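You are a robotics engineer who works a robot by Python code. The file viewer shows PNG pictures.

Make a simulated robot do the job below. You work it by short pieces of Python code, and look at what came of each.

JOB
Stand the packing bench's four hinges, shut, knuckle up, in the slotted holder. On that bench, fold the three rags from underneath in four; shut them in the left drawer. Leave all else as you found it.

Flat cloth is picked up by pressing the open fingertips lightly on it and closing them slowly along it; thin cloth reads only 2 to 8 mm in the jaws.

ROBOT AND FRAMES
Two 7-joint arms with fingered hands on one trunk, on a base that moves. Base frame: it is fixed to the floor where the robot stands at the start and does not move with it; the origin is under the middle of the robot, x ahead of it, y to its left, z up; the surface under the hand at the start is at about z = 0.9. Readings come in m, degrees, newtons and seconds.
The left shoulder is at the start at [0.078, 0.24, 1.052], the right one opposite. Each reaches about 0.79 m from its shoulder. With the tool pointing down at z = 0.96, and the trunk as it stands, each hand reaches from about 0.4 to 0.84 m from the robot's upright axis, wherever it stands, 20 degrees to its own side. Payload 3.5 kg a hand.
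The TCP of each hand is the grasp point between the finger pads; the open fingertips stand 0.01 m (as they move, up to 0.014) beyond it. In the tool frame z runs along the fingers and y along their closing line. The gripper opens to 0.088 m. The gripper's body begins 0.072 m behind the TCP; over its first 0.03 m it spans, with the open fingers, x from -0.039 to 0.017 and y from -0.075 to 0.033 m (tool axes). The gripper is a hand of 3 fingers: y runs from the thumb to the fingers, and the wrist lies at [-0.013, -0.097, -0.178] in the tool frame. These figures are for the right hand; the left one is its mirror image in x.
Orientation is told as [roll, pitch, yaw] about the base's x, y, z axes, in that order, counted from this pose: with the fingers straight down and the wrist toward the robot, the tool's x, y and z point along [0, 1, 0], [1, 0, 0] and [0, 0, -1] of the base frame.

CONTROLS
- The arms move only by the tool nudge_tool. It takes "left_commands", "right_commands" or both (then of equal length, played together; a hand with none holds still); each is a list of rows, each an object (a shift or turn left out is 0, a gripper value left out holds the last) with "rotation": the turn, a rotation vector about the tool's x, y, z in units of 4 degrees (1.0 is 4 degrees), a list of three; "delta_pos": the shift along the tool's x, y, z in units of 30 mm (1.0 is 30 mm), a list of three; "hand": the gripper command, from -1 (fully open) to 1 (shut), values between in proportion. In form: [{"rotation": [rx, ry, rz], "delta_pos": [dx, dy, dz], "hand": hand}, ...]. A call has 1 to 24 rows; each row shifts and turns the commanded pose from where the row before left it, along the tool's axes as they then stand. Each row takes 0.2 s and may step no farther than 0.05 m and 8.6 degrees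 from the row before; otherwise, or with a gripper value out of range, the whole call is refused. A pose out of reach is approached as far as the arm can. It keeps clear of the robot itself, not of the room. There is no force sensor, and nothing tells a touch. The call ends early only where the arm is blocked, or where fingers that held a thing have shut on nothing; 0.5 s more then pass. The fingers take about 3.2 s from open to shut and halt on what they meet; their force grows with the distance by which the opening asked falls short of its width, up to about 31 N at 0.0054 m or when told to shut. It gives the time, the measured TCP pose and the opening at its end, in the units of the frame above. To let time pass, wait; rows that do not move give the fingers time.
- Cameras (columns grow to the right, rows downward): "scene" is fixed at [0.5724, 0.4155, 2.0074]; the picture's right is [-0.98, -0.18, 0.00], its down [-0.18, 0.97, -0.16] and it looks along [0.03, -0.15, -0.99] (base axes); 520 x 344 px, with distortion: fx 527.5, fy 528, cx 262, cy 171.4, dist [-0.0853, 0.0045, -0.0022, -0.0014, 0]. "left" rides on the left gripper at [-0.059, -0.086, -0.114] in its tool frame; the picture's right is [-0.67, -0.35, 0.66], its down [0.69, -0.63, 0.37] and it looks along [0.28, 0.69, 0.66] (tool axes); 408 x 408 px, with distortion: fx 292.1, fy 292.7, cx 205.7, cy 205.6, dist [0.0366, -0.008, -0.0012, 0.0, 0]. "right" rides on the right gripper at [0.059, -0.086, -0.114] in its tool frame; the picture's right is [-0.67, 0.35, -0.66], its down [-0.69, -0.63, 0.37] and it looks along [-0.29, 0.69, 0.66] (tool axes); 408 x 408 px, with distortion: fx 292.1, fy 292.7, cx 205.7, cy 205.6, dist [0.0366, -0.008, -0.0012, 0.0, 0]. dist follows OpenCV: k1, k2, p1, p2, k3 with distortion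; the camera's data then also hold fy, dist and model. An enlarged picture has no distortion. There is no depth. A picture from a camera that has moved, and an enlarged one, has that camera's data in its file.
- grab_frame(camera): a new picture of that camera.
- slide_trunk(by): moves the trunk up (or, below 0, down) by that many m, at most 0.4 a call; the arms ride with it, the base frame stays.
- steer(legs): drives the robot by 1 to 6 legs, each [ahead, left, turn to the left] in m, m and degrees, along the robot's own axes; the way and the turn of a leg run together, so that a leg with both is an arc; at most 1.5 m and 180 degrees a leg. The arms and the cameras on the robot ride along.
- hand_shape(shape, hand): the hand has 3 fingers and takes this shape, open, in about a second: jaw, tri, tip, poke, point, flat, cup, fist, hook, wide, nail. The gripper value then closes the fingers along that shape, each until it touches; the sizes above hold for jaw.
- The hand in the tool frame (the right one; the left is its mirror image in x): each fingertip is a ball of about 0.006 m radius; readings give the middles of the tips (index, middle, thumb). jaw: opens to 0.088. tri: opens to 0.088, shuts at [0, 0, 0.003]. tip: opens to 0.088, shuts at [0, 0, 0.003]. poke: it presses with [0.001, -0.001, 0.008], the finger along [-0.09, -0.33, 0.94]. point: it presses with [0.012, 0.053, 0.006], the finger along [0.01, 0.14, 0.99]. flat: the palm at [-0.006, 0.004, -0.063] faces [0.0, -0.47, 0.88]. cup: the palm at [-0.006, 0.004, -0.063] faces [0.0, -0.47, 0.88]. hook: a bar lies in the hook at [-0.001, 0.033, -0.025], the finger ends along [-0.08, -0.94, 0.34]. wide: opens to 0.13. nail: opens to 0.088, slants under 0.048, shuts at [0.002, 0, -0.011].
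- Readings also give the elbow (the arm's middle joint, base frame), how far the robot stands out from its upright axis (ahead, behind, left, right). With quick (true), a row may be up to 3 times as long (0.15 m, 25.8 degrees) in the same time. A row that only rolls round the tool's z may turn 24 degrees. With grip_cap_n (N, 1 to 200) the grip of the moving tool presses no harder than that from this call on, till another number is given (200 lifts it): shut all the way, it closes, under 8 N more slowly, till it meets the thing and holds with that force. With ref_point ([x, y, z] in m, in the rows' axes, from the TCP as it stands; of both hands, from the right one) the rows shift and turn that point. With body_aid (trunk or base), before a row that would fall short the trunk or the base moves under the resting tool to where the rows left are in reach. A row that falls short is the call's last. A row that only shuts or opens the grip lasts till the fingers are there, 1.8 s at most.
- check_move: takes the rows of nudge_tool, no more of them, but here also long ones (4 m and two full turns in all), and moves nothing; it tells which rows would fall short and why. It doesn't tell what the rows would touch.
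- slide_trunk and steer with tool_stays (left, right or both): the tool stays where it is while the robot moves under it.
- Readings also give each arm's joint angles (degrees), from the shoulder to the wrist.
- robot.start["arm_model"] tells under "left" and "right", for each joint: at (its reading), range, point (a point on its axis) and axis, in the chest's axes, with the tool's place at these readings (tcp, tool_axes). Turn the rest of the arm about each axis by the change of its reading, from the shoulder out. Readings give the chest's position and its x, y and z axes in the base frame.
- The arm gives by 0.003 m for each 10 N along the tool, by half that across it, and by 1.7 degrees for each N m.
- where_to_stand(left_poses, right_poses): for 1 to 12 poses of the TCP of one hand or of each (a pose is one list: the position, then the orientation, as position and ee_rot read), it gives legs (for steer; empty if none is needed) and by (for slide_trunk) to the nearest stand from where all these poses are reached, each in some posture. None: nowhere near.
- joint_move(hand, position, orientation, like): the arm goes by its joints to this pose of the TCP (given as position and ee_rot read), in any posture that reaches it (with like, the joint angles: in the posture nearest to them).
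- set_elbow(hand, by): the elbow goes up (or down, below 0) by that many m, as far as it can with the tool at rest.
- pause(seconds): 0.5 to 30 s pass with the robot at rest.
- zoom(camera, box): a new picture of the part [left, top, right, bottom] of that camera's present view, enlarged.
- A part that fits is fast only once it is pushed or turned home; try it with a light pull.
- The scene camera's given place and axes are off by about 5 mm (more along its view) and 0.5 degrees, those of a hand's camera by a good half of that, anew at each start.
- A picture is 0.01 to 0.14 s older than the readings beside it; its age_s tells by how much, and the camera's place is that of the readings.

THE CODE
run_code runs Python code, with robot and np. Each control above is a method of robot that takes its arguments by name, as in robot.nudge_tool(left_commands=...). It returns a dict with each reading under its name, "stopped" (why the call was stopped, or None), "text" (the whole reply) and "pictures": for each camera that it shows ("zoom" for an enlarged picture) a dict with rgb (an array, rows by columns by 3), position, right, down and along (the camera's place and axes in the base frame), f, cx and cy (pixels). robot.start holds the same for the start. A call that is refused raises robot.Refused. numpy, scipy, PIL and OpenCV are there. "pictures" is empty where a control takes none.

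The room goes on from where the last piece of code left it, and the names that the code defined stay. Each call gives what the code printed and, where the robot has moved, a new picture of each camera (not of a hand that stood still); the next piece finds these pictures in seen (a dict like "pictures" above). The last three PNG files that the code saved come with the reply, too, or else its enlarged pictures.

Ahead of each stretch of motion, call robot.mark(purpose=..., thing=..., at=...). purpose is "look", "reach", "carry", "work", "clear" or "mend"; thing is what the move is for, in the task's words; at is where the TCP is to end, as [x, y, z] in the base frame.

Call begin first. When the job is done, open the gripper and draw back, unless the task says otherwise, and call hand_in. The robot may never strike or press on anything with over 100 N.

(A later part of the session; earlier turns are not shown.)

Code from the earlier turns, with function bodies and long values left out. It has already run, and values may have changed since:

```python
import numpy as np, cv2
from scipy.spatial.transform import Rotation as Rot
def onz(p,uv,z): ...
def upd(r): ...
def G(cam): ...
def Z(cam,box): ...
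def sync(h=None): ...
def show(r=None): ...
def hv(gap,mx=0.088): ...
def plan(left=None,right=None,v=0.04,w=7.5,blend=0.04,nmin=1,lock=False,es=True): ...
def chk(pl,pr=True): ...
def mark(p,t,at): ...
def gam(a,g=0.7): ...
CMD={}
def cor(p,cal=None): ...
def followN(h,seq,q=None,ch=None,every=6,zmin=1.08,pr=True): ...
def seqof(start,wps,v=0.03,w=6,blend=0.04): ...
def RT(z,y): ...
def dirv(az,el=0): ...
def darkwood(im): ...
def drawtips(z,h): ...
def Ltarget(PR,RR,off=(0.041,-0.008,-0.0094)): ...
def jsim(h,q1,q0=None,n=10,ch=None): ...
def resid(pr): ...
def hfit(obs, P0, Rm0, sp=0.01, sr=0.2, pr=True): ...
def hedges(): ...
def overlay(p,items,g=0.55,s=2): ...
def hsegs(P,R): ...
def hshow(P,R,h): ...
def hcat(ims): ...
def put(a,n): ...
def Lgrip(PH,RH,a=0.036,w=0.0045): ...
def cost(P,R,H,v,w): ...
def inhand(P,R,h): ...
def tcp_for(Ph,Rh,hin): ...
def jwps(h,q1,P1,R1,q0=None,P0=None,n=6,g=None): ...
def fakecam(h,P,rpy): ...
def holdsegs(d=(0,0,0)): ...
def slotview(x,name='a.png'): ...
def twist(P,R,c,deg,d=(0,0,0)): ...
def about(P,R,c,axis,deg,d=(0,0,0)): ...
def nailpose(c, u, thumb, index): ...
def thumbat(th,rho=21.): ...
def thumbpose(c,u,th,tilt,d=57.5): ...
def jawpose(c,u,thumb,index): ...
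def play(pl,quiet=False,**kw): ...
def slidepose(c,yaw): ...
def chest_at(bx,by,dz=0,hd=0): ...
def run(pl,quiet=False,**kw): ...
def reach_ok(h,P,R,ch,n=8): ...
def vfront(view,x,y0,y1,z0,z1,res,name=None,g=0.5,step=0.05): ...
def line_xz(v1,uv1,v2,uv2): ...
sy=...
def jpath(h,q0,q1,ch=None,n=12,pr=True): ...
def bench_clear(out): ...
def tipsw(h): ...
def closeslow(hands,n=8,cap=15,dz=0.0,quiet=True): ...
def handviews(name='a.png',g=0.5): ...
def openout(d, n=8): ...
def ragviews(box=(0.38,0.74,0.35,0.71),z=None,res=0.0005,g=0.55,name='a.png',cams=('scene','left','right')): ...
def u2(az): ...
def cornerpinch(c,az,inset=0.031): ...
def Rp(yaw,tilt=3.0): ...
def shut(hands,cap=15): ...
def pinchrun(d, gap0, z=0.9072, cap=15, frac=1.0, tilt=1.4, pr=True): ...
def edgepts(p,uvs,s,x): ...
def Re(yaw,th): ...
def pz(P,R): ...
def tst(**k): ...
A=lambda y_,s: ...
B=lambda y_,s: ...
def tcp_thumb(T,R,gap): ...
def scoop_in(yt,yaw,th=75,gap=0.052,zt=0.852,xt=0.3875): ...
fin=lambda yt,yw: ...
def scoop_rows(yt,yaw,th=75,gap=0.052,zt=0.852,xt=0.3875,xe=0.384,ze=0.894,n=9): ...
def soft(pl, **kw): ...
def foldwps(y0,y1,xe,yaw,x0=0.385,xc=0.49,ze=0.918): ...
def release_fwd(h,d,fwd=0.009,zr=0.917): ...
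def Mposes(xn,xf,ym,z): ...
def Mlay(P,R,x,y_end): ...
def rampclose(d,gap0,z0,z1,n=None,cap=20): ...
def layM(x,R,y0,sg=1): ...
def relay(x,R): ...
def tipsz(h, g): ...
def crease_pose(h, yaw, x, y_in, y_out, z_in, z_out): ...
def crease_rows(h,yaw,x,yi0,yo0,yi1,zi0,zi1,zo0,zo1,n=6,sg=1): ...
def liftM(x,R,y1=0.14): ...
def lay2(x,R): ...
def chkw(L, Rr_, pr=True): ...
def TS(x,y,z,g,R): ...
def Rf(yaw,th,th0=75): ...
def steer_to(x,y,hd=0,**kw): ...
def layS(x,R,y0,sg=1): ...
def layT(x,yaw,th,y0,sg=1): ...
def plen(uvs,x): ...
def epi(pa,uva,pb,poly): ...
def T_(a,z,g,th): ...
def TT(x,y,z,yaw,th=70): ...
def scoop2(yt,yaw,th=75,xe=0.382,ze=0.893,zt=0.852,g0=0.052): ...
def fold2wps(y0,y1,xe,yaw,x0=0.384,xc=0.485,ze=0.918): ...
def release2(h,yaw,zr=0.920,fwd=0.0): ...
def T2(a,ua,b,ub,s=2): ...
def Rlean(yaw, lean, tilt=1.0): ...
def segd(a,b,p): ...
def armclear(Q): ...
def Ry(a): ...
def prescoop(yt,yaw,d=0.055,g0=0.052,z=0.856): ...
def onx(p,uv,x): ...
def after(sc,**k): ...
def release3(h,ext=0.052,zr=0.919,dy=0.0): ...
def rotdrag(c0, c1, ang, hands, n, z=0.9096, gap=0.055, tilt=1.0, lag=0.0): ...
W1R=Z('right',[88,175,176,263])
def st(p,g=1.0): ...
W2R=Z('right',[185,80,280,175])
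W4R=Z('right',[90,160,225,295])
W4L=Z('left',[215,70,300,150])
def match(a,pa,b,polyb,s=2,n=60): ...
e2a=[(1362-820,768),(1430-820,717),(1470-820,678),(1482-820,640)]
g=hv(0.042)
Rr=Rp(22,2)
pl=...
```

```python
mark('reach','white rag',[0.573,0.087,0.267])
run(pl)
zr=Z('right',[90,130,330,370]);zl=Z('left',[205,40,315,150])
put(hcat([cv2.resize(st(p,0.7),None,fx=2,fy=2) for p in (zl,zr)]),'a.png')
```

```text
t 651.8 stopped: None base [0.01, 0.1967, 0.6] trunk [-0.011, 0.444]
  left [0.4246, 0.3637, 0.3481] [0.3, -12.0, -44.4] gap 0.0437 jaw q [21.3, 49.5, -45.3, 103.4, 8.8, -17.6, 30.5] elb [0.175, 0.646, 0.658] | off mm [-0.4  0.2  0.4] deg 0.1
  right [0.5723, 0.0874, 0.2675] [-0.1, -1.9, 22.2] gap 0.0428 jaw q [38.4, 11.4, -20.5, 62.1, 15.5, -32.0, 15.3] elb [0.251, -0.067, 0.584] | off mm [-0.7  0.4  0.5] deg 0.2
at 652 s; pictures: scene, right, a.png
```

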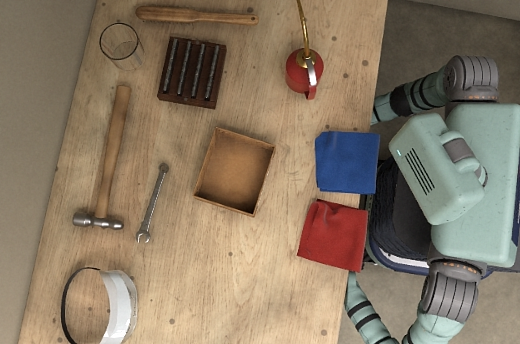

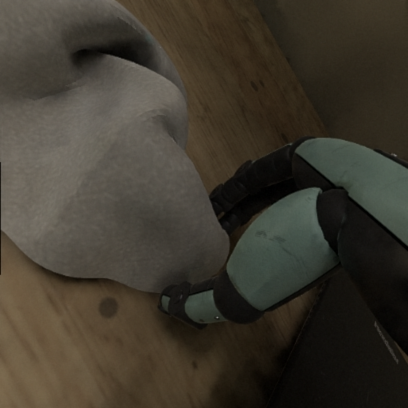

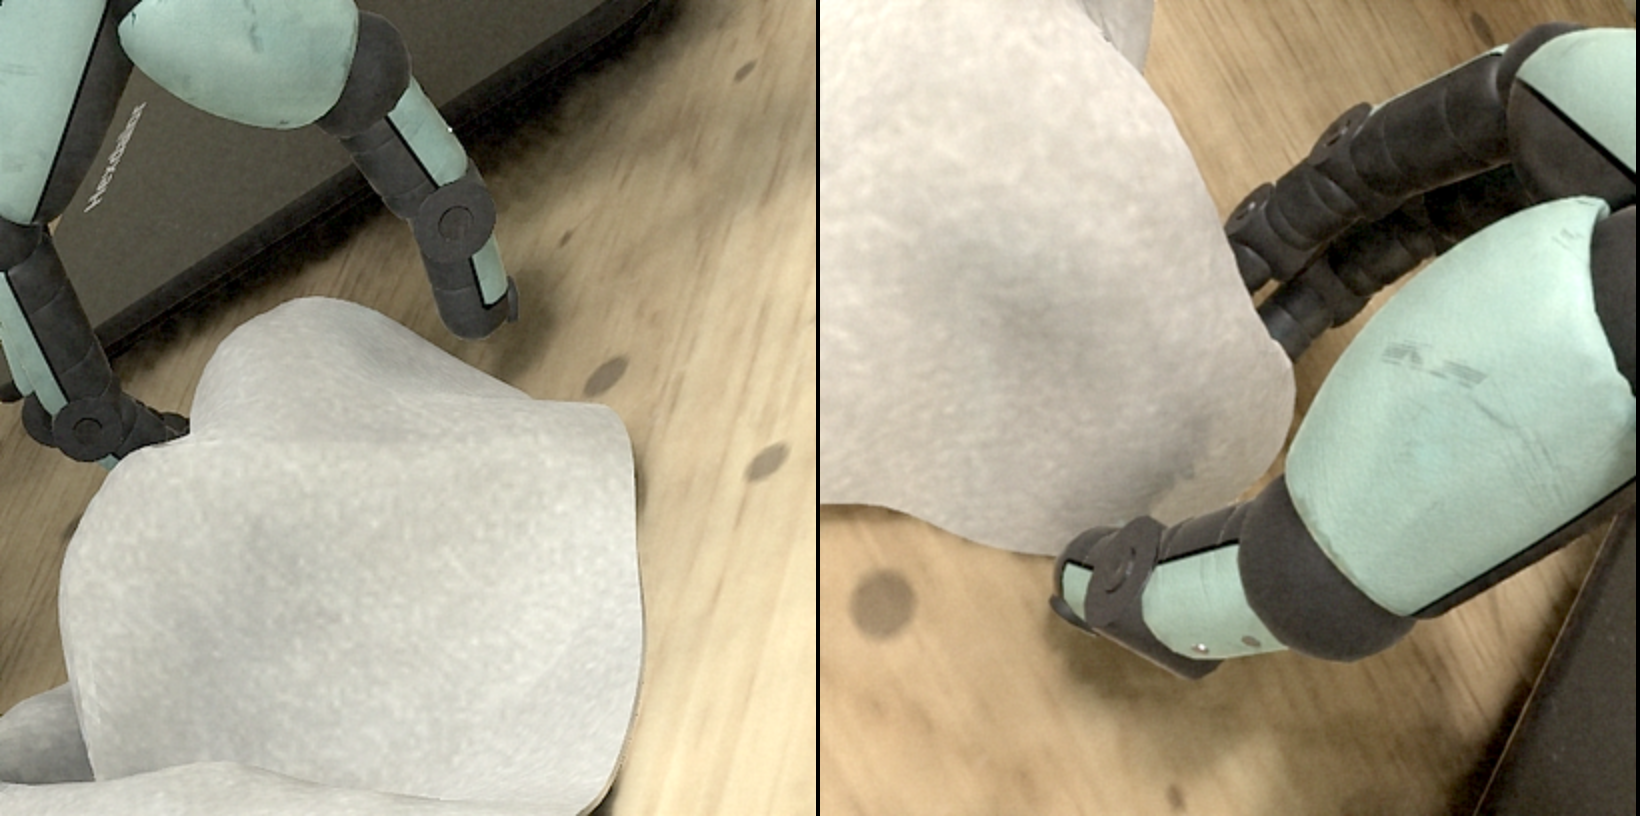

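```python
P,R=CMD['right'];P=P.copy()
s=[(P.copy(),R,hv(g_)) for g_ in (0.036,0.030,0.024,0.018,0.012,0.006,0.0)]+[(P.copy(),R,1.0)]*2
s+=[(P+[-0.003,0.003,0.012],R,1.0),(P+[-0.012,0.012,0.035],R,1.0),(P+[-0.025,0.025,0.065],R,1.0),(P+[-0.04,0.04,0.10],R,1.0),(P+[-0.055,0.05,0.135],R,1.0)]
print(chk({'right':s},False)['text'].split('\n')[0])
mark('carry','white rag',list(s[-1][0]))
r=soft({'right':s},grip_cap_n=15);show()
pL,pR=G('left'),G('right')
put(hcat([cv2.resize(gam(p['rgb'],0.6),None,fx=2,fy=2) for p in (pL,pR)]),'b.png')
```

```text
every row is in reach
right gap 0.0035 tips [[5.8, 6.4, 2.8], [-9.0, 5.1, 1.3], [-1.8, 0.1, -1.3]] [0.5173 0.1364 0.4027] off [-0.7 -0.6  0.7] q [27.6, 12.8, -26.6, 103.7, 16.2, -68.8, 35.8]
t 655.9 stopped: None base [0.01, 0.1967, 0.6] trunk [-0.011, 0.444]
  left [0.4244, 0.3636, 0.3478] [0.3, -11.9, -44.4] gap 0.0437 jaw q [21.3, 49.5, -45.3, 103.4, 8.9, -17.6, 30.5] elb [0.175, 0.646, 0.657] | off mm [-0.6  0.1  0.1] deg 0.0
  right [0.5173, 0.1364, 0.4027] [-0.2, -1.9, 22.2] gap 0.0035 jaw q [27.6, 12.8, -26.6, 103.7, 16.2, -68.8, 35.8] elb [0.192, -0.082, 0.577] | off mm [-0.7 -0.6  0.7] deg 0.3
at 656 s; pictures: scene, right, b.png
```

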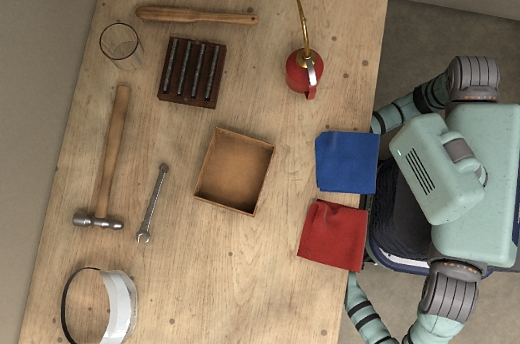

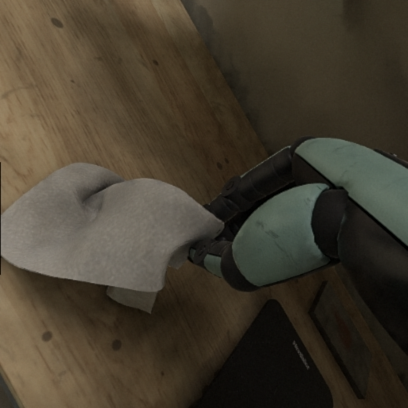

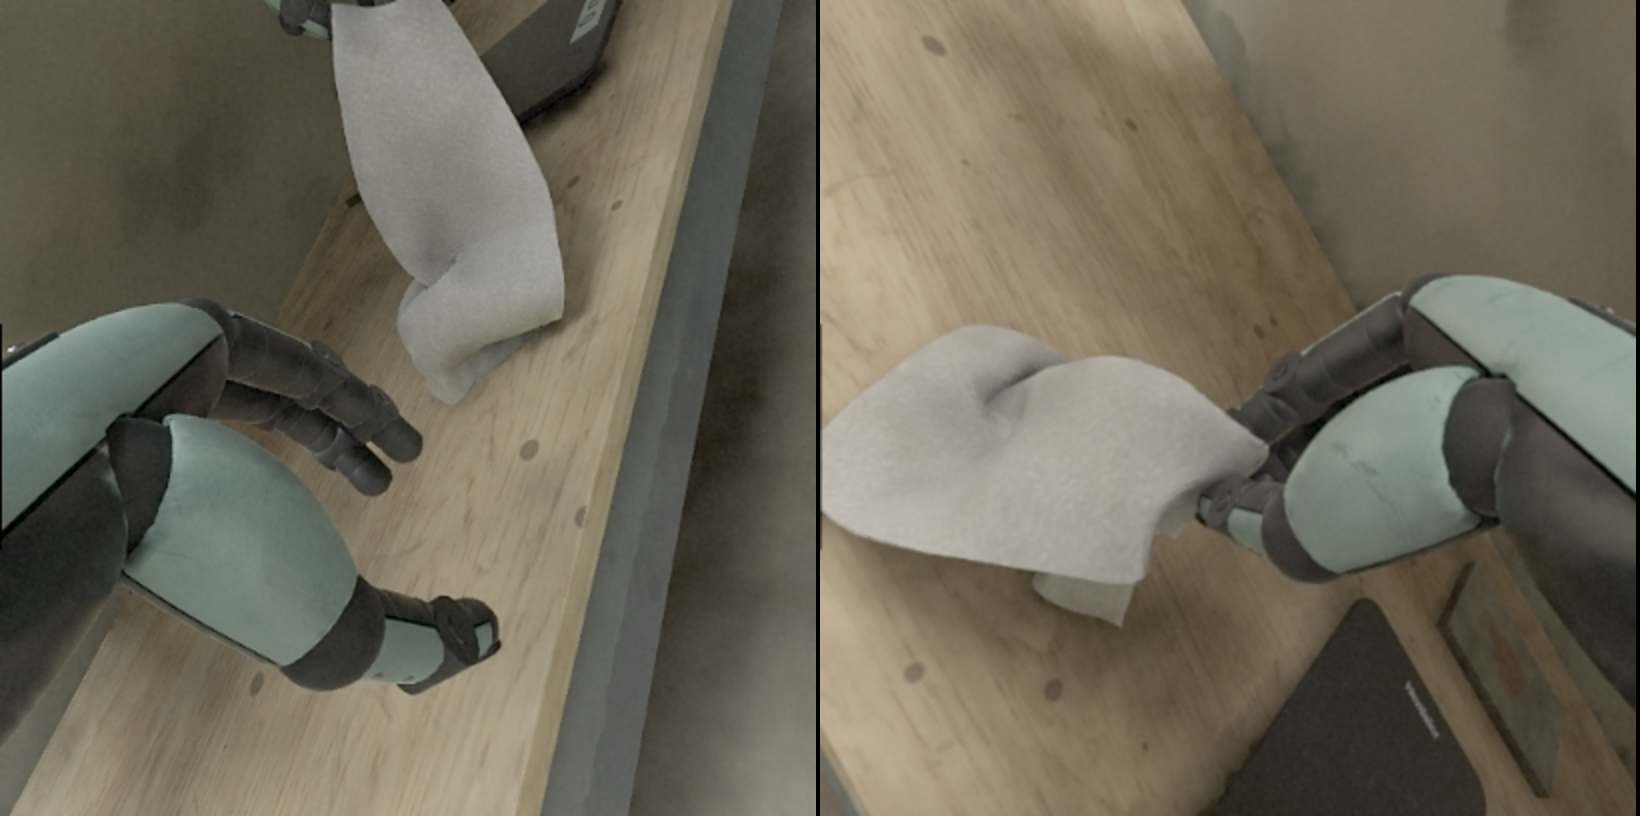

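```python
pl=tst(right=[([0.48,0.15,0.45],Rp(24,4)),([0.45,0.145,0.47],Rp(25,6))],left=[([0.42,0.40,0.42],Rp(-45,10))],v=0.035,w=7)
mark('carry','white rag',[0.33,0.51,0.47])
r=soft(pl)
steer_to(-0.11,0.56)
pL,pR=G('left'),G('right')
put(hcat([cv2.resize(gam(p['rgb'],0.6),None,fx=2,fy=2) for p in (pL,pR)]),'b.png')
```

```text
3 every row is in reach
left gap 0.0437 tips [[-4.8, 27.6, 2.6], [10.1, 27.9, 3.7], [1.2, -28.3, 2.5]] [0.4197 0.3999 0.4199] off [-0.3 -0.1 -0.1] q [18.9, 64.4, -41.8, 119.3, 17.3, -24.0, 35.3]
right gap 0.0014 tips [[5.2, 4.6, 3.3], [-8.8, 3.6, 1.6], [-0.5, 1.3, 0.0]] [0.4495 0.1453 0.4708] off [-0.5  0.3  0.8] q [16.5, 13.3, -31.3, 124.9, 13.5, -77.4, 37.0]
t 659.8 stopped: None base [-0.1044, 0.5599, -0.0] trunk [-0.011, 0.444]
  left [0.3055, 0.7604, 0.4201] [0.0, -10.1, -45.2] gap 0.0437 jaw q [18.8, 64.4, -41.8, 119.4, 17.3, -24.0, 35.3] elb [0.069, 1.058, 0.719] | off mm [0. 0. 0.] deg 0.0
  right [0.3334, 0.5054, 0.4705] [0.0, -5.9, 24.4] gap 0.0007 jaw q [16.5, 13.3, -31.3, 125.0, 13.6, -77.6, 37.0] elb [0.011, 0.271, 0.582] | off mm [0. 0. 0.] deg 0.0
at 660 s; pictures: scene, right, left, b.png
```

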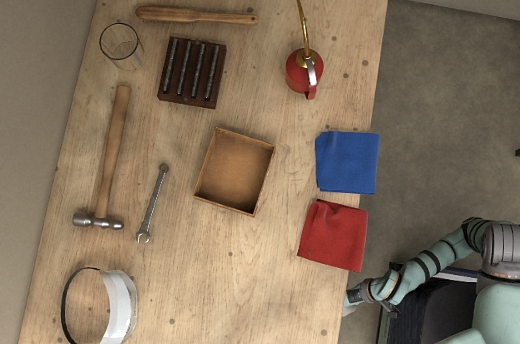

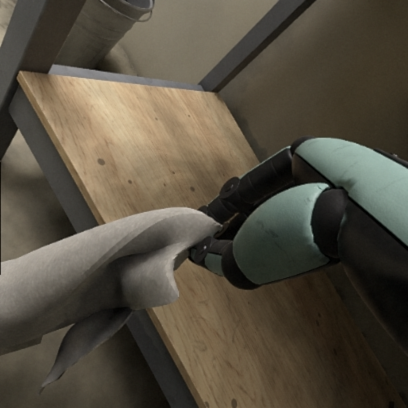

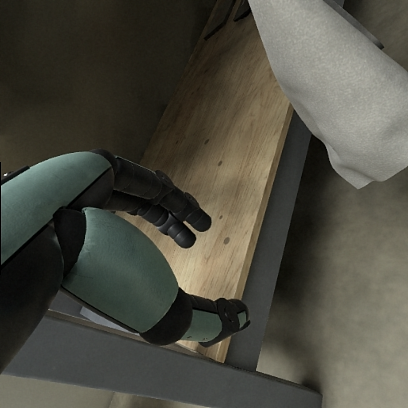

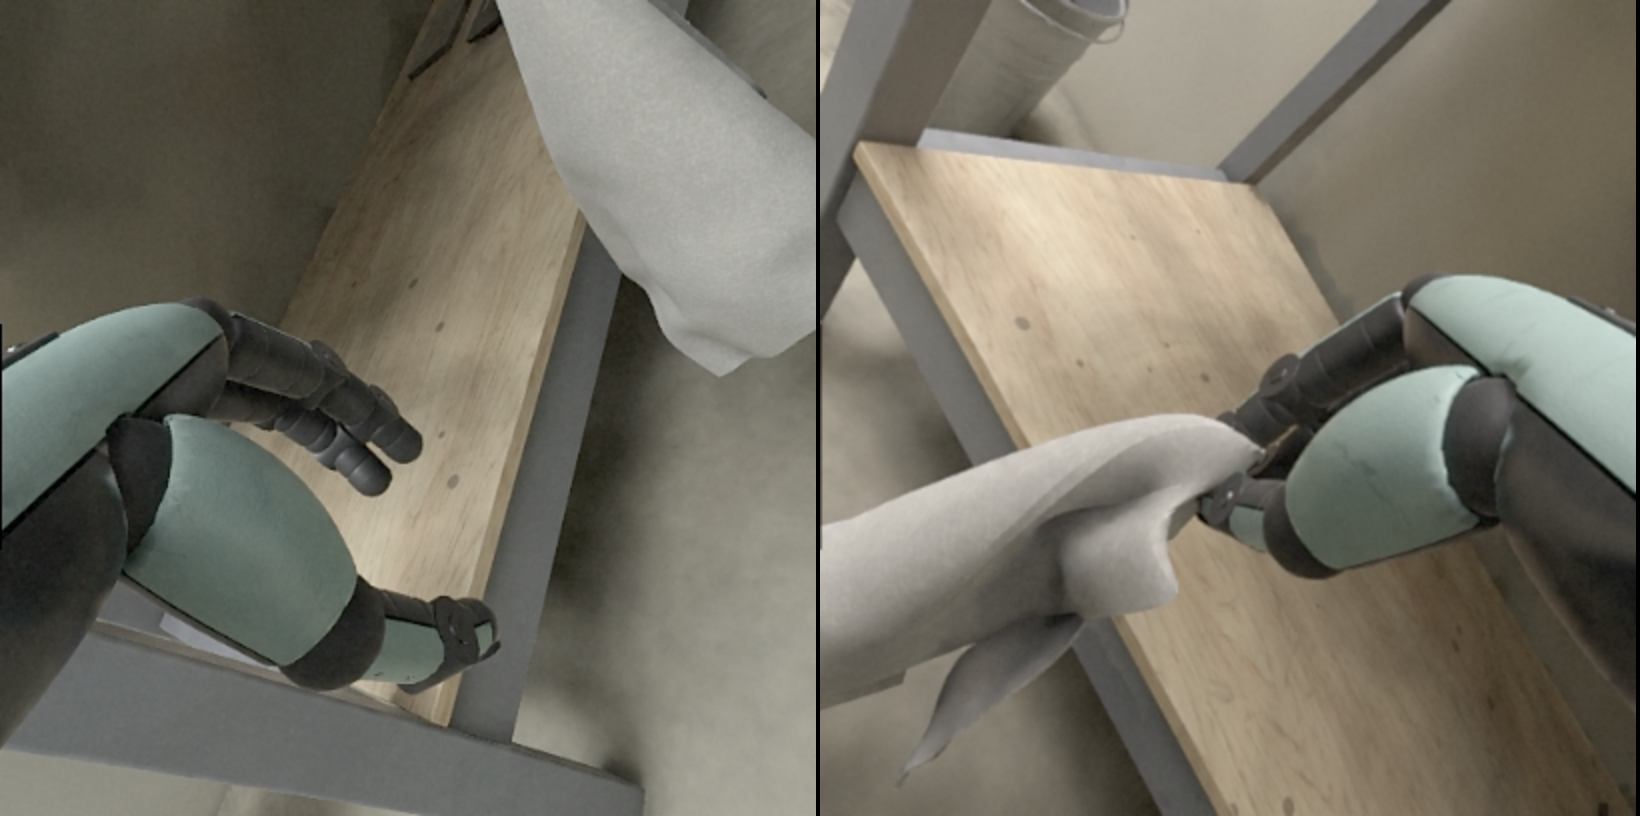

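```python
pl=tst(right=[([0.315,0.52,0.54],Rp(25,10)),([0.305,0.525,0.62],Rp(25,18))],left=[([0.30,0.78,0.55],Rp(-45,12))],v=0.035,w=7)
mark('carry','white rag',[0.305,0.525,0.95])
r=soft(pl)
upd(robot.slide_trunk(by=0.33));sync();show()
```

```text
6 right hand would fall short: row 5, 6 (row 5: the arm would meet the robot's body; short by 0.023 m and 2.0 degrees; the last pose is in reach with the trunk moved by 0.05 m; with body_aid the robot looks for a place from which the rows are in reach)
left gap 0.0437 tips [[-4.8, 27.6, 2.6], [9.4, 28.2, 2.8], [1.2, -28.3, 2.5]] [0.3    0.7785 0.5393] off [  0.   -1.5 -10.7] q [9.2, 83.4, -25.3, 139.6, 23.7, -27.8, 46.6]
right gap 0.0007 tips [[6.5, 3.5, 1.4], [-8.8, 3.6, 1.6], [-0.5, 1.3, 0.0]] [0.3094 0.5234 0.5853] off [  4.4  -1.6 -34.7] q [16.0, 9.2, -37.6, 144.1, 11.5, -93.5, 40.6]
t 669.3 stopped: None base [-0.1043, 0.5595, -0.1] trunk [-0.341, 0.114]
  left [0.2998, 0.7791, 0.868] [0.0, -12.2, -45.0] gap 0.0437 jaw q [29.0, 68.1, -63.0, 109.3, 47.9, -18.9, 22.8] elb [0.034, 1.06, 1.159] | off mm [0. 0. 0.] deg 0.0
  right [0.3096, 0.5237, 0.9133] [0.0, -14.4, 24.7] gap 0.0007 jaw q [11.9, 15.7, -36.8, 115.6, 21.8, -76.0, 44.5] elb [-0.006, 0.258, 0.979] | off mm [0. 0. 0.] deg 0.0
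at 669 s; pictures: scene, right, left
```

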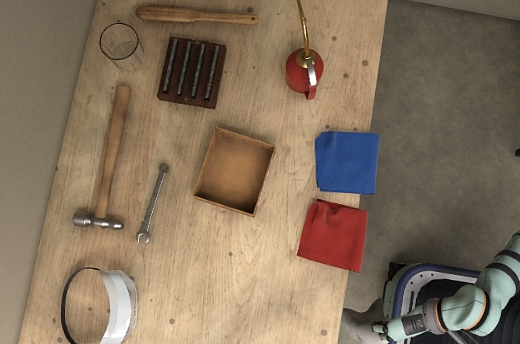

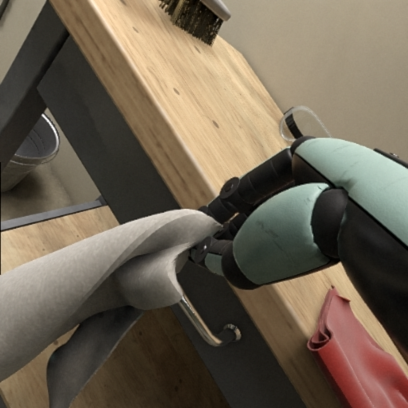

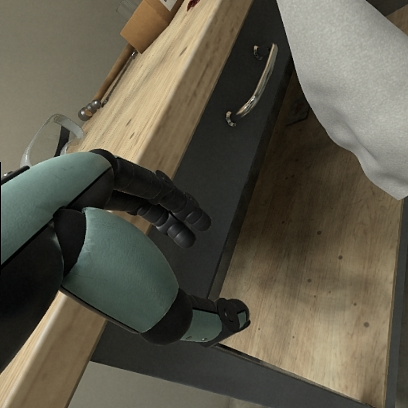

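```python
def tsa(**k):
    pl=plan(**k);t=chk(pl,False)['text'];print(len(next(iter(pl.values()))),t.split('\n')[0]);assert t.startswith('every row'),'short';return pl
def RgL(az,dn=0,roll=0):
    a=np.radians(az);z=np.array([np.cos(a),np.sin(a),0]);x=np.array([0,0,-1.]);y=np.cross(z,x);R=np.c_[x,y,z]
    return R@Rot.from_euler('y',dn,degrees=True).as_matrix()@Rot.from_euler('z',roll,degrees=True).as_matrix()
def RgR(az,dn=0,roll=0):
    a=np.radians(az);z=np.array([np.cos(a),np.sin(a),0]);x=np.array([0,0,1.]);y=np.cross(z,x);R=np.c_[x,y,z]
    return R@Rot.from_euler('y',-dn,degrees=True).as_matrix()@Rot.from_euler('z',-roll,degrees=True).as_matrix()
print(RgL(-70,15).round(2),RgR(70,15).round(2))
g=hv(0.045)
pl=tsa(right=[([0.31,0.515,1.10],Re(22,28)),([0.335,0.505,1.255],Re(18,48)),([0.425,0.49,1.29],Re(15,55))],
       left=[([0.30,0.78,1.03],Rlean(-45,25,12),g),([0.345,0.72,1.09],RgL(-75,10),g)],v=0.04,w=7.5,blend=0.05)
for h in pl: followN(h,[(s[0],s[1]) for s in pl[h]],every=3)
```

```text
[[-0.09  0.94  0.33]
 [ 0.24  0.34 -0.91]
 [-0.97  0.   -0.26]] [[ 0.09  0.94  0.33]
 [ 0.24 -0.34  0.91]
 [ 0.97  0.   -0.26]]
16 every row is in reach
    2 [  94.   73. -135.  111.   55.   19.   34.] err 0.0 elb [0.12 1.02 1.34] wr [0.25 0.91 1.11]
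    5 [ 101.   77. -136.  109.   32.   32.   68.] err 0.0 elb [0.11 1.03 1.37] wr [0.27 0.93 1.15]
    8 [  85.   83. -118.  112.   46.   29.   70.] err 0.0 elb [0.08 1.05 1.33] wr [0.25 0.93 1.13]
    11 [  80.   82. -114.  117.   77.   34.   53.] err 0.0 elb [0.08 1.06 1.31] wr [0.23 0.91 1.12]
    14 [  79.   78. -115.  123.  101.   47.   39.] err 0.0 elb [0.1  1.05 1.31] wr [0.21 0.87 1.11]
    15 [  79.   78. -115.  123.  103.   49.   38.] err 0.0 elb [0.1  1.05 1.3 ] wr [0.21 0.87 1.11]
    2 [ 20.  23. -40. 126.  26. -86.  59.] err 0.0 elb [0.04 0.23 1.  ] wr [0.18 0.45 1.12]
    5 [ 32.  29. -41. 135.  34. -98.  74.] err 0.0 elb [0.09 0.21 1.04] wr [0.16 0.44 1.19]
    8 [  40.   30.  -37.  140.   38. -105.   79.] err 0.0 elb [0.13 0.21 1.07] wr [0.15 0.44 1.25]
    11 [  43.   22.  -26.  139.   33. -104.   69.] err 0.0 elb [0.15 0.25 1.07] wr [0.16 0.43 1.29]
    14 [ 46.  19. -19. 127.  25. -87.  57.] err 0.0 elb [0.16 0.26 1.08] wr [0.22 0.43 1.31]
    15 [ 47.  20. -19. 124.  24. -85.  57.] err 0.0 elb [0.16 0.26 1.09] wr [0.23 0.43 1.31]
at 670 s; pictures: scene
```

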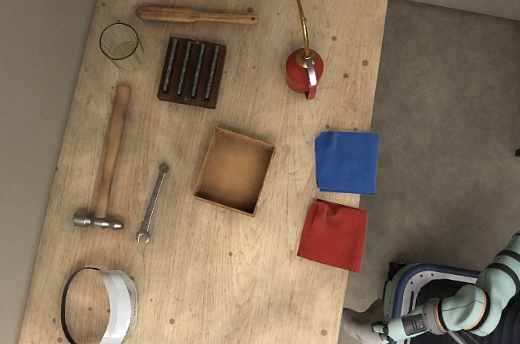

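```python
mark('carry','white rag',[0.55,0.49,1.29])
r=soft(pl)
steer_to(0.02,0.56)
pL,pR=G('left'),G('right')
put(hcat([cv2.resize(gam(p['rgb'],0.7),None,fx=2,fy=2) for p in (pL,pR)]),'b.png')
```

```text
left gap 0.0437 tips [[-4.8, 27.6, 2.6], [10.4, 28.0, 4.1], [1.2, -28.3, 2.5]] [0.3456 0.7194 1.0905] off [ 0.6 -0.6  0.5] q [24.7, 72.4, -46.5, 124.1, 142.5, 18.4, -2.1]
right gap 0.0007 tips [[6.6, 3.2, 2.0], [-8.8, 3.6, 1.6], [-0.5, 1.3, 0.0]] [0.4241 0.4905 1.2921] off [-0.9  0.5  2.1] q [47.1, 19.2, -18.3, 125.4, 24.8, -85.7, 55.8]
t 676.3 stopped: None base [0.0203, 0.5623, 0.3] trunk [-0.341, 0.114]
  left [0.4689, 0.7204, 1.09] [-79.6, 0.3, 15.1] gap 0.0437 jaw q [24.6, 72.5, -46.5, 124.3, 142.6, 18.5, -2.0] elb [0.139, 1.074, 1.177] | off mm [0. 0. 0.] deg 0.0
  right [0.5482, 0.4916, 1.2919] [-0.2, -55.0, 15.2] gap 0.0007 jaw q [47.2, 19.1, -18.3, 125.5, 24.7, -85.9, 55.9] elb [0.286, 0.267, 1.087] | off mm [0. 0. 0.] deg 0.0
at 676 s; pictures: scene, right, left, b.png
```

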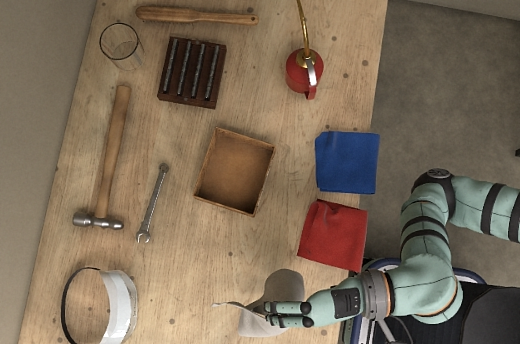

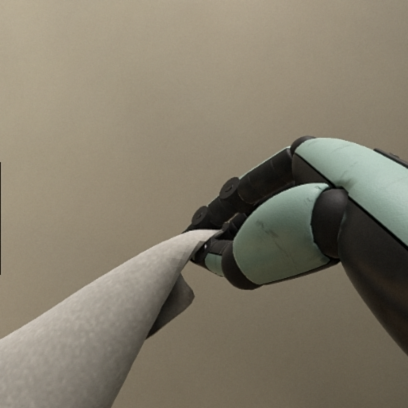

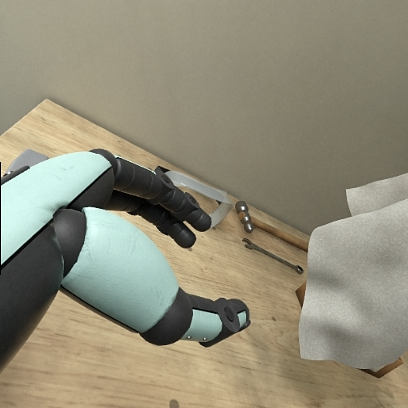

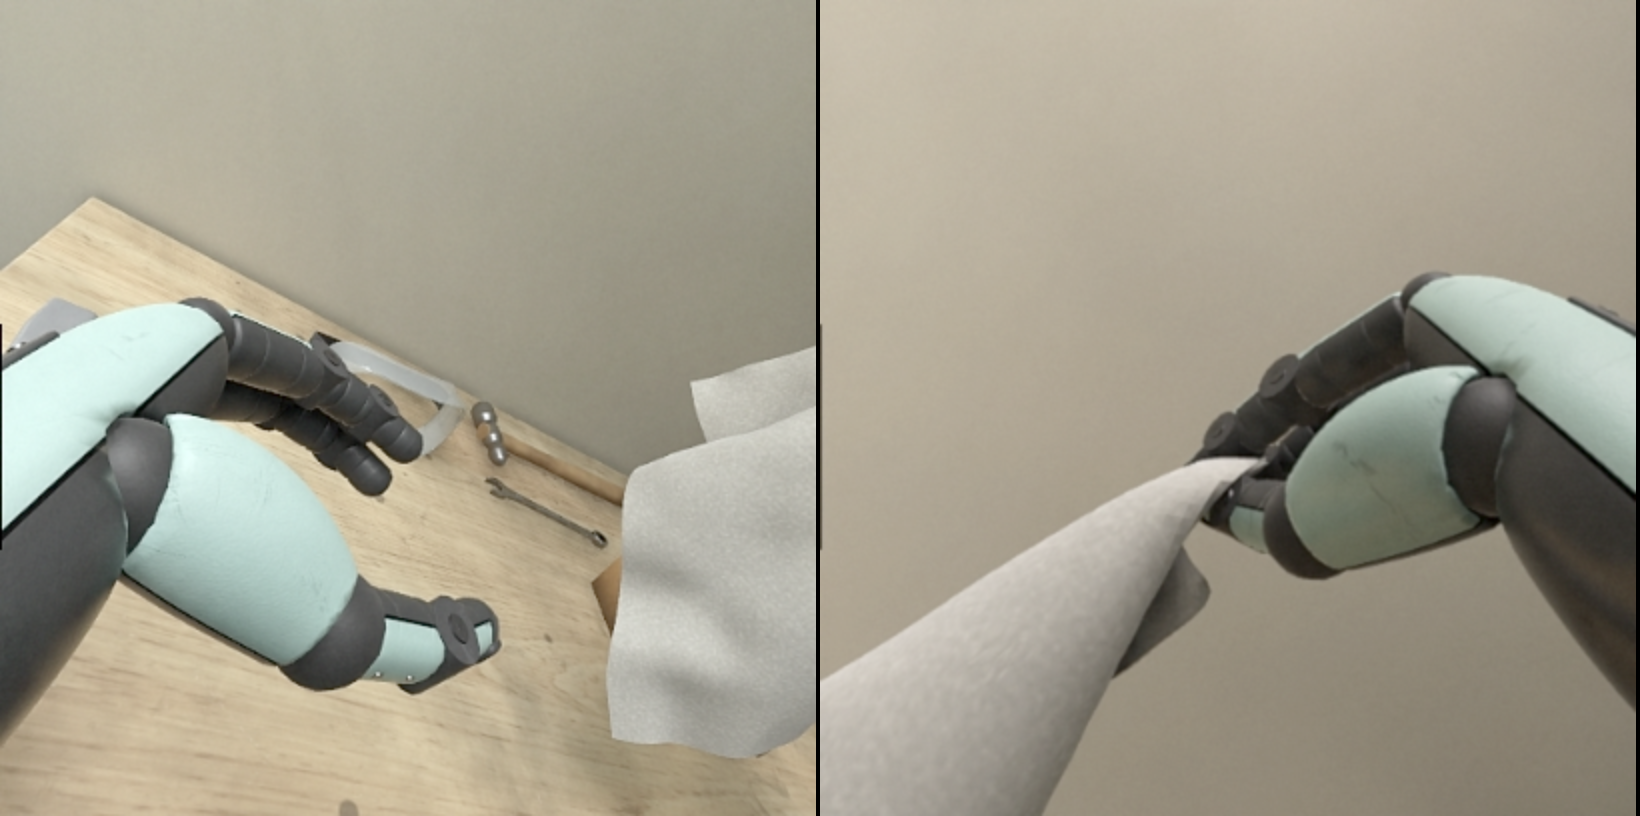

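```python
import time
time.sleep(3)
pL=G('left');zl=Z('left',[250,150,408,408]);zs=Z('scene',[195,255,335,344])
put(hcat([cv2.resize(gam(zl['rgb'],0.9),None,fx=2,fy=2),cv2.resize(gam(zs['rgb'],0.8),(1233,816))[:, :1150]]),'b.png')
print(zs['rgb'].shape)
```

```text
(347, 520, 3)
at 679 s; pictures: b.png
```

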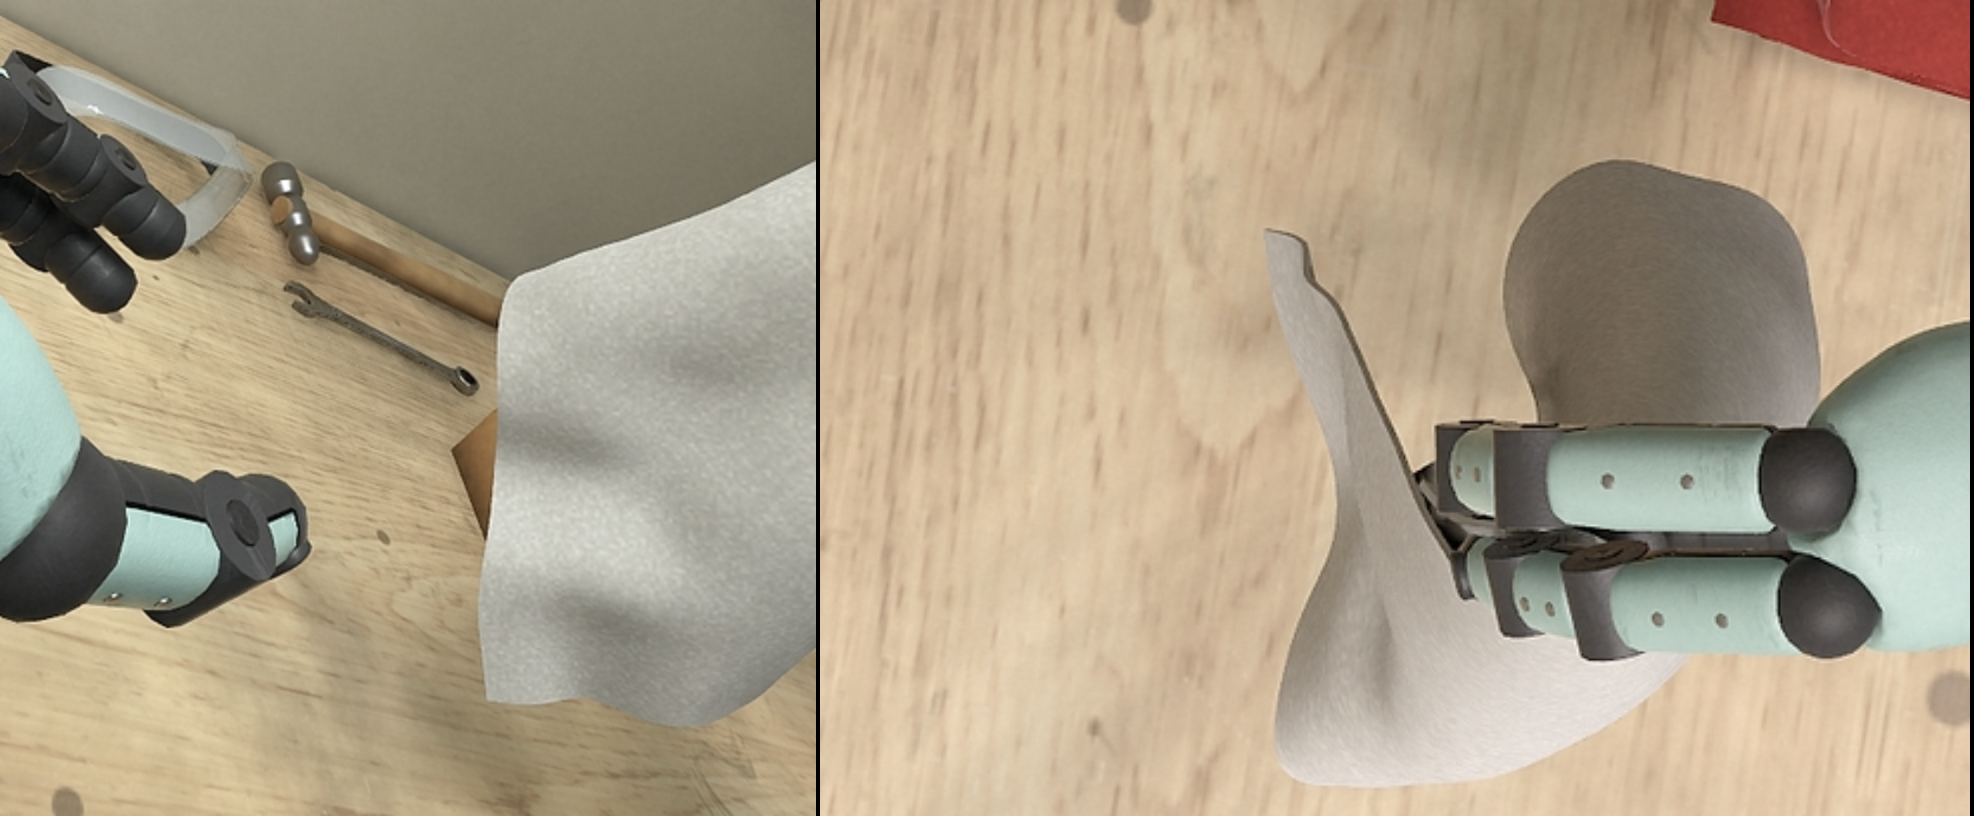

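```python
print('R (swinging)',T2(seen['left'],(346,190),seen['scene'],(213,305),1))
sx=1233/520;sy=816/347
for nm,(u,v) in {'R':(1268,230),'R2':(1325,300),'mid':(1400,470),'bulge':(1285,770),'lobe':(1650,160)}.items():
    print(nm,[onz(zs,((u-820)/sx,v/sy),z).round(3) for z in (1.05,1.10,1.2)])
print('bulge',T2(zl,(505/2,285/2),zs,((1285-820)/sx,770/sy),1))
for yw,th,P in [(130,50,[0.47,0.50,1.29]),(140,55,[0.46,0.50,1.29]),(150,60,[0.45,0.50,1.29])]:
    pl=tst(right=[(P,Re(yw,th))],v=0.04,w=7.5)
    followN('right',[(s[0],s[1]) for s in pl['right']],every=6)
```

```text
Traceback (most recent call last):
  File "code330", line 1, in <module>
    print('R (swinging)',T2(seen['left'],(346,190),seen['scene'],(213,305),1))
                         ~~^^^^^^^^^^^^^^^^^^^^^^^^^^^^^^^^^^^^^^^^^^^^^^^^^^
  File "code259", line 2, in T2
    X,e=tri([(cor(a),U(*ua,s)),(cor(b),U(*ub,s))]);return X.round(4),round(e[0]*1000,1)
              ~~~^^^
KeyError: 'cam'
at 679 s; pictures: none, as the robot has not moved
```

```python
try:
    a=dict(seen['left'],cam='left');b=dict(seen['scene'],cam='scene');print('R (swinging)',T2(a,(346,190),b,(213,305),1))
except Exception as e: print('err',repr(e))
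sx=1233/520;sy=816/347
for nm,(u,v) in {'R':(1268,230),'R2':(1325,300),'mid':(1400,470),'bulge':(1285,770),'lobe':(1650,160)}.items():
    print(nm,[onz(zs,((u-820)/sx,v/sy),z).round(3) for z in (1.05,1.10,1.2)])
print('bulge',T2(zl,(505/2,285/2),zs,((1285-820)/sx,770/sy),1))
for yw,th,P in [(130,50,[0.47,0.50,1.29]),(140,55,[0.46,0.50,1.29]),(150,60,[0.45,0.50,1.29])]:
    pl=tst(right=[(P,Re(yw,th))],v=0.04,w=7.5)
    followN('right',[(s[0],s[1]) for s in pl['right']],every=6)
```

```text
R (swinging) (array([0.6414, 0.5153, 1.1348]), 2.4)
R [array([0.593, 0.464, 1.05 ]), array([0.592, 0.461, 1.1  ]), array([0.59 , 0.456, 1.2  ])]
R2 [array([0.579, 0.475, 1.05 ]), array([0.578, 0.472, 1.1  ]), array([0.578, 0.466, 1.2  ])]
mid [array([0.557, 0.506, 1.05 ]), array([0.558, 0.501, 1.1  ]), array([0.56 , 0.492, 1.2  ])]
bulge [array([0.569, 0.568, 1.05 ]), array([0.57, 0.56, 1.1 ]), array([0.57 , 0.544, 1.2  ])]
lobe [array([0.518, 0.435, 1.05 ]), array([0.521, 0.434, 1.1  ]), array([0.527, 0.432, 1.2  ])]
bulge (array([0.575 , 0.5683, 1.0846]), 0.6)
17 every row is in reach
    5 [ 45.  36. -10. 114.  85. -55.  10.] err 0.0 elb [0.27 0.18 1.12] wr [0.42 0.32 1.32]
    11 [  58.   22.    2.   82.  144. -106.  -12.] err 0.0 elb [0.32 0.26 1.14] wr [0.54 0.3  1.33]
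    16 [  67.   12.    7.   57.  161. -137.   -3.] err 0.0794 elb [0.34 0.36 1.17] wr [0.6  0.35 1.29]
18 every row is in reach
    5 [ 46.  41. -14. 114.  86. -47.   9.] err 0.0 elb [0.27 0.16 1.13] wr [0.42 0.32 1.31]
    11 [ 57.  28.  -7.  81. 152. -96. -21.] err 0.0 elb [0.32 0.23 1.15] wr [0.54 0.3  1.31]
    17 [  65.    2.   16.   59.  161. -147.    7.] err 0.1145 elb [0.33 0.32 1.15] wr [0.59 0.39 1.27]
20 every row is in reach
    5 [ 45.  41. -14. 115.  82. -45.  12.] err 0.0 elb [0.26 0.16 1.13] wr [0.41 0.32 1.31]
    11 [ 54.  28.  -6.  84. 150. -90. -21.] err 0.0 elb [0.31 0.23 1.13] wr [0.53 0.3  1.3 ]
    17 [  75.   -6.   36.   54.  161. -161.   22.] err 0.108 elb [0.34 0.41 1.19] wr [0.6 0.4 1.3]
    19 [  79.   -5.   37.   44.  161. -161.   19.] err 0.1375 elb [0.34 0.41 1.21] wr [0.62 0.43 1.3 ]
at 683 s; pictures: scene
```

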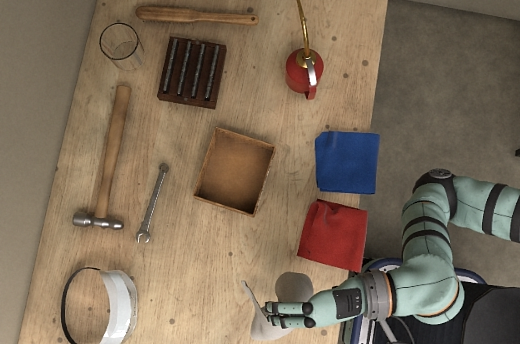

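```python
ims=[]
for i in range(8):
    z=Z('scene',[195,255,335,344]);ims.append(cv2.resize(z['rgb'],None,fx=0.9,fy=0.9));time.sleep(0.25)
put(np.vstack([hcat(ims[:4]),hcat(ims[4:])]),'a.png')
```

```text
at 683 s; pictures: a.png
```

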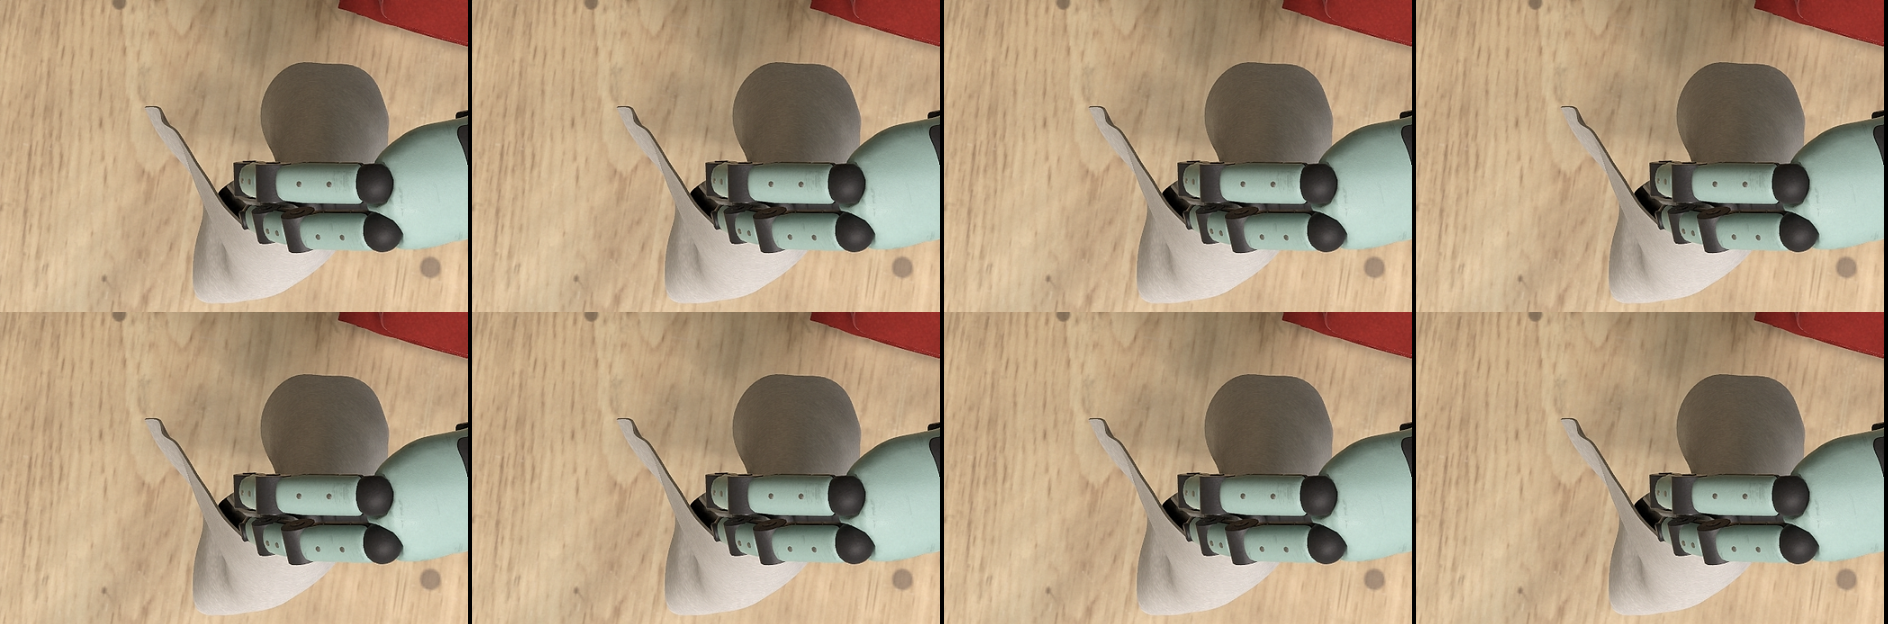

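```python
g=hv(0.045)
pl=tsa(right=[([0.475,0.47,1.29],Re(140,55))],left=[([0.495,0.65,1.13],RgL(-100,0),g)],v=0.04,w=6.5)
mark('reach','white rag',[0.495,0.65,1.13])
r=soft(pl);show()
time.sleep(3)
```

```text
21 every row is in reach
left gap 0.0437 tips [[-4.8, 27.6, 2.6], [10.4, 28.0, 4.1], [1.2, -28.3, 2.5]] [0.4934 0.6496 1.1303] off [-1.6 -0.4  0.3] q [30.3, 50.7, -33.7, 103.8, 139.4, -26.7, 23.0]
right gap 0.0002 tips [[6.2, 1.8, 1.6], [-10.1, 4.2, 1.1], [-2.3, 1.0, -0.9]] [0.4753 0.4694 1.2899] off [ 0.3 -0.6 -0.1] q [88.3, 33.5, -66.1, 37.3, -72.5, 162.4, 23.3]
t 689.1 stopped: None base [0.0199, 0.5623, 0.3] trunk [-0.341, 0.114]
  left [0.4934, 0.6496, 1.1303] [-89.8, 0.0, -10.0] gap 0.0437 jaw q [30.3, 50.7, -33.7, 103.8, 139.4, -26.7, 23.0] elb [0.194, 1.009, 1.105] | off mm [-1.6 -0.4  0.3] deg 0.2
  right [0.4753, 0.4694, 1.2899] [-0.4, -54.9, 139.5] gap 0.0002 jaw q [88.3, 33.5, -66.1, 37.3, -72.5, 162.4, 23.3] elb [0.356, 0.271, 1.294] | off mm [ 0.3 -0.6 -0.1] deg 0.9
at 689 s; pictures: scene, right, left
```

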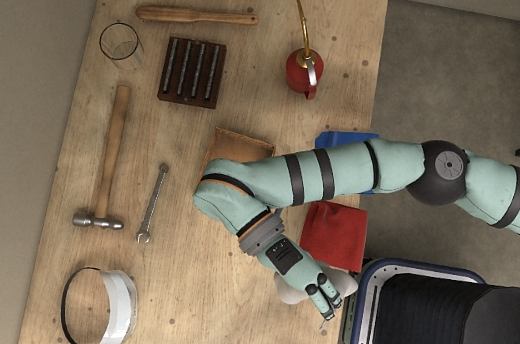

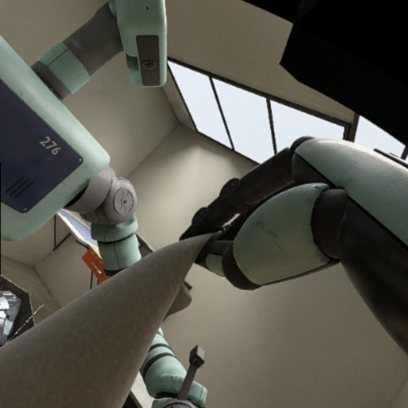

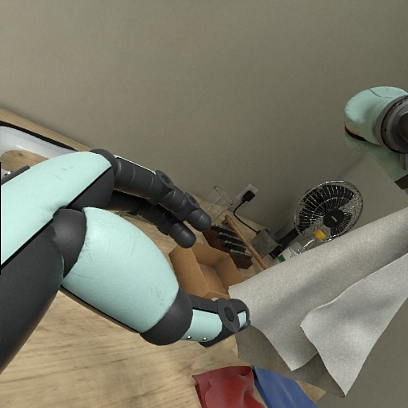

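```python
zl=Z('left',[220,200,408,408]);zs=Z('scene',[265,262,385,342])
put(hcat([cv2.resize(gam(zl['rgb'],0.9),None,fx=2,fy=2),cv2.resize(gam(zs['rgb'],0.8),None,fx=2,fy=2)]),'b.png')
```

```text
at 691 s; pictures: b.png
```

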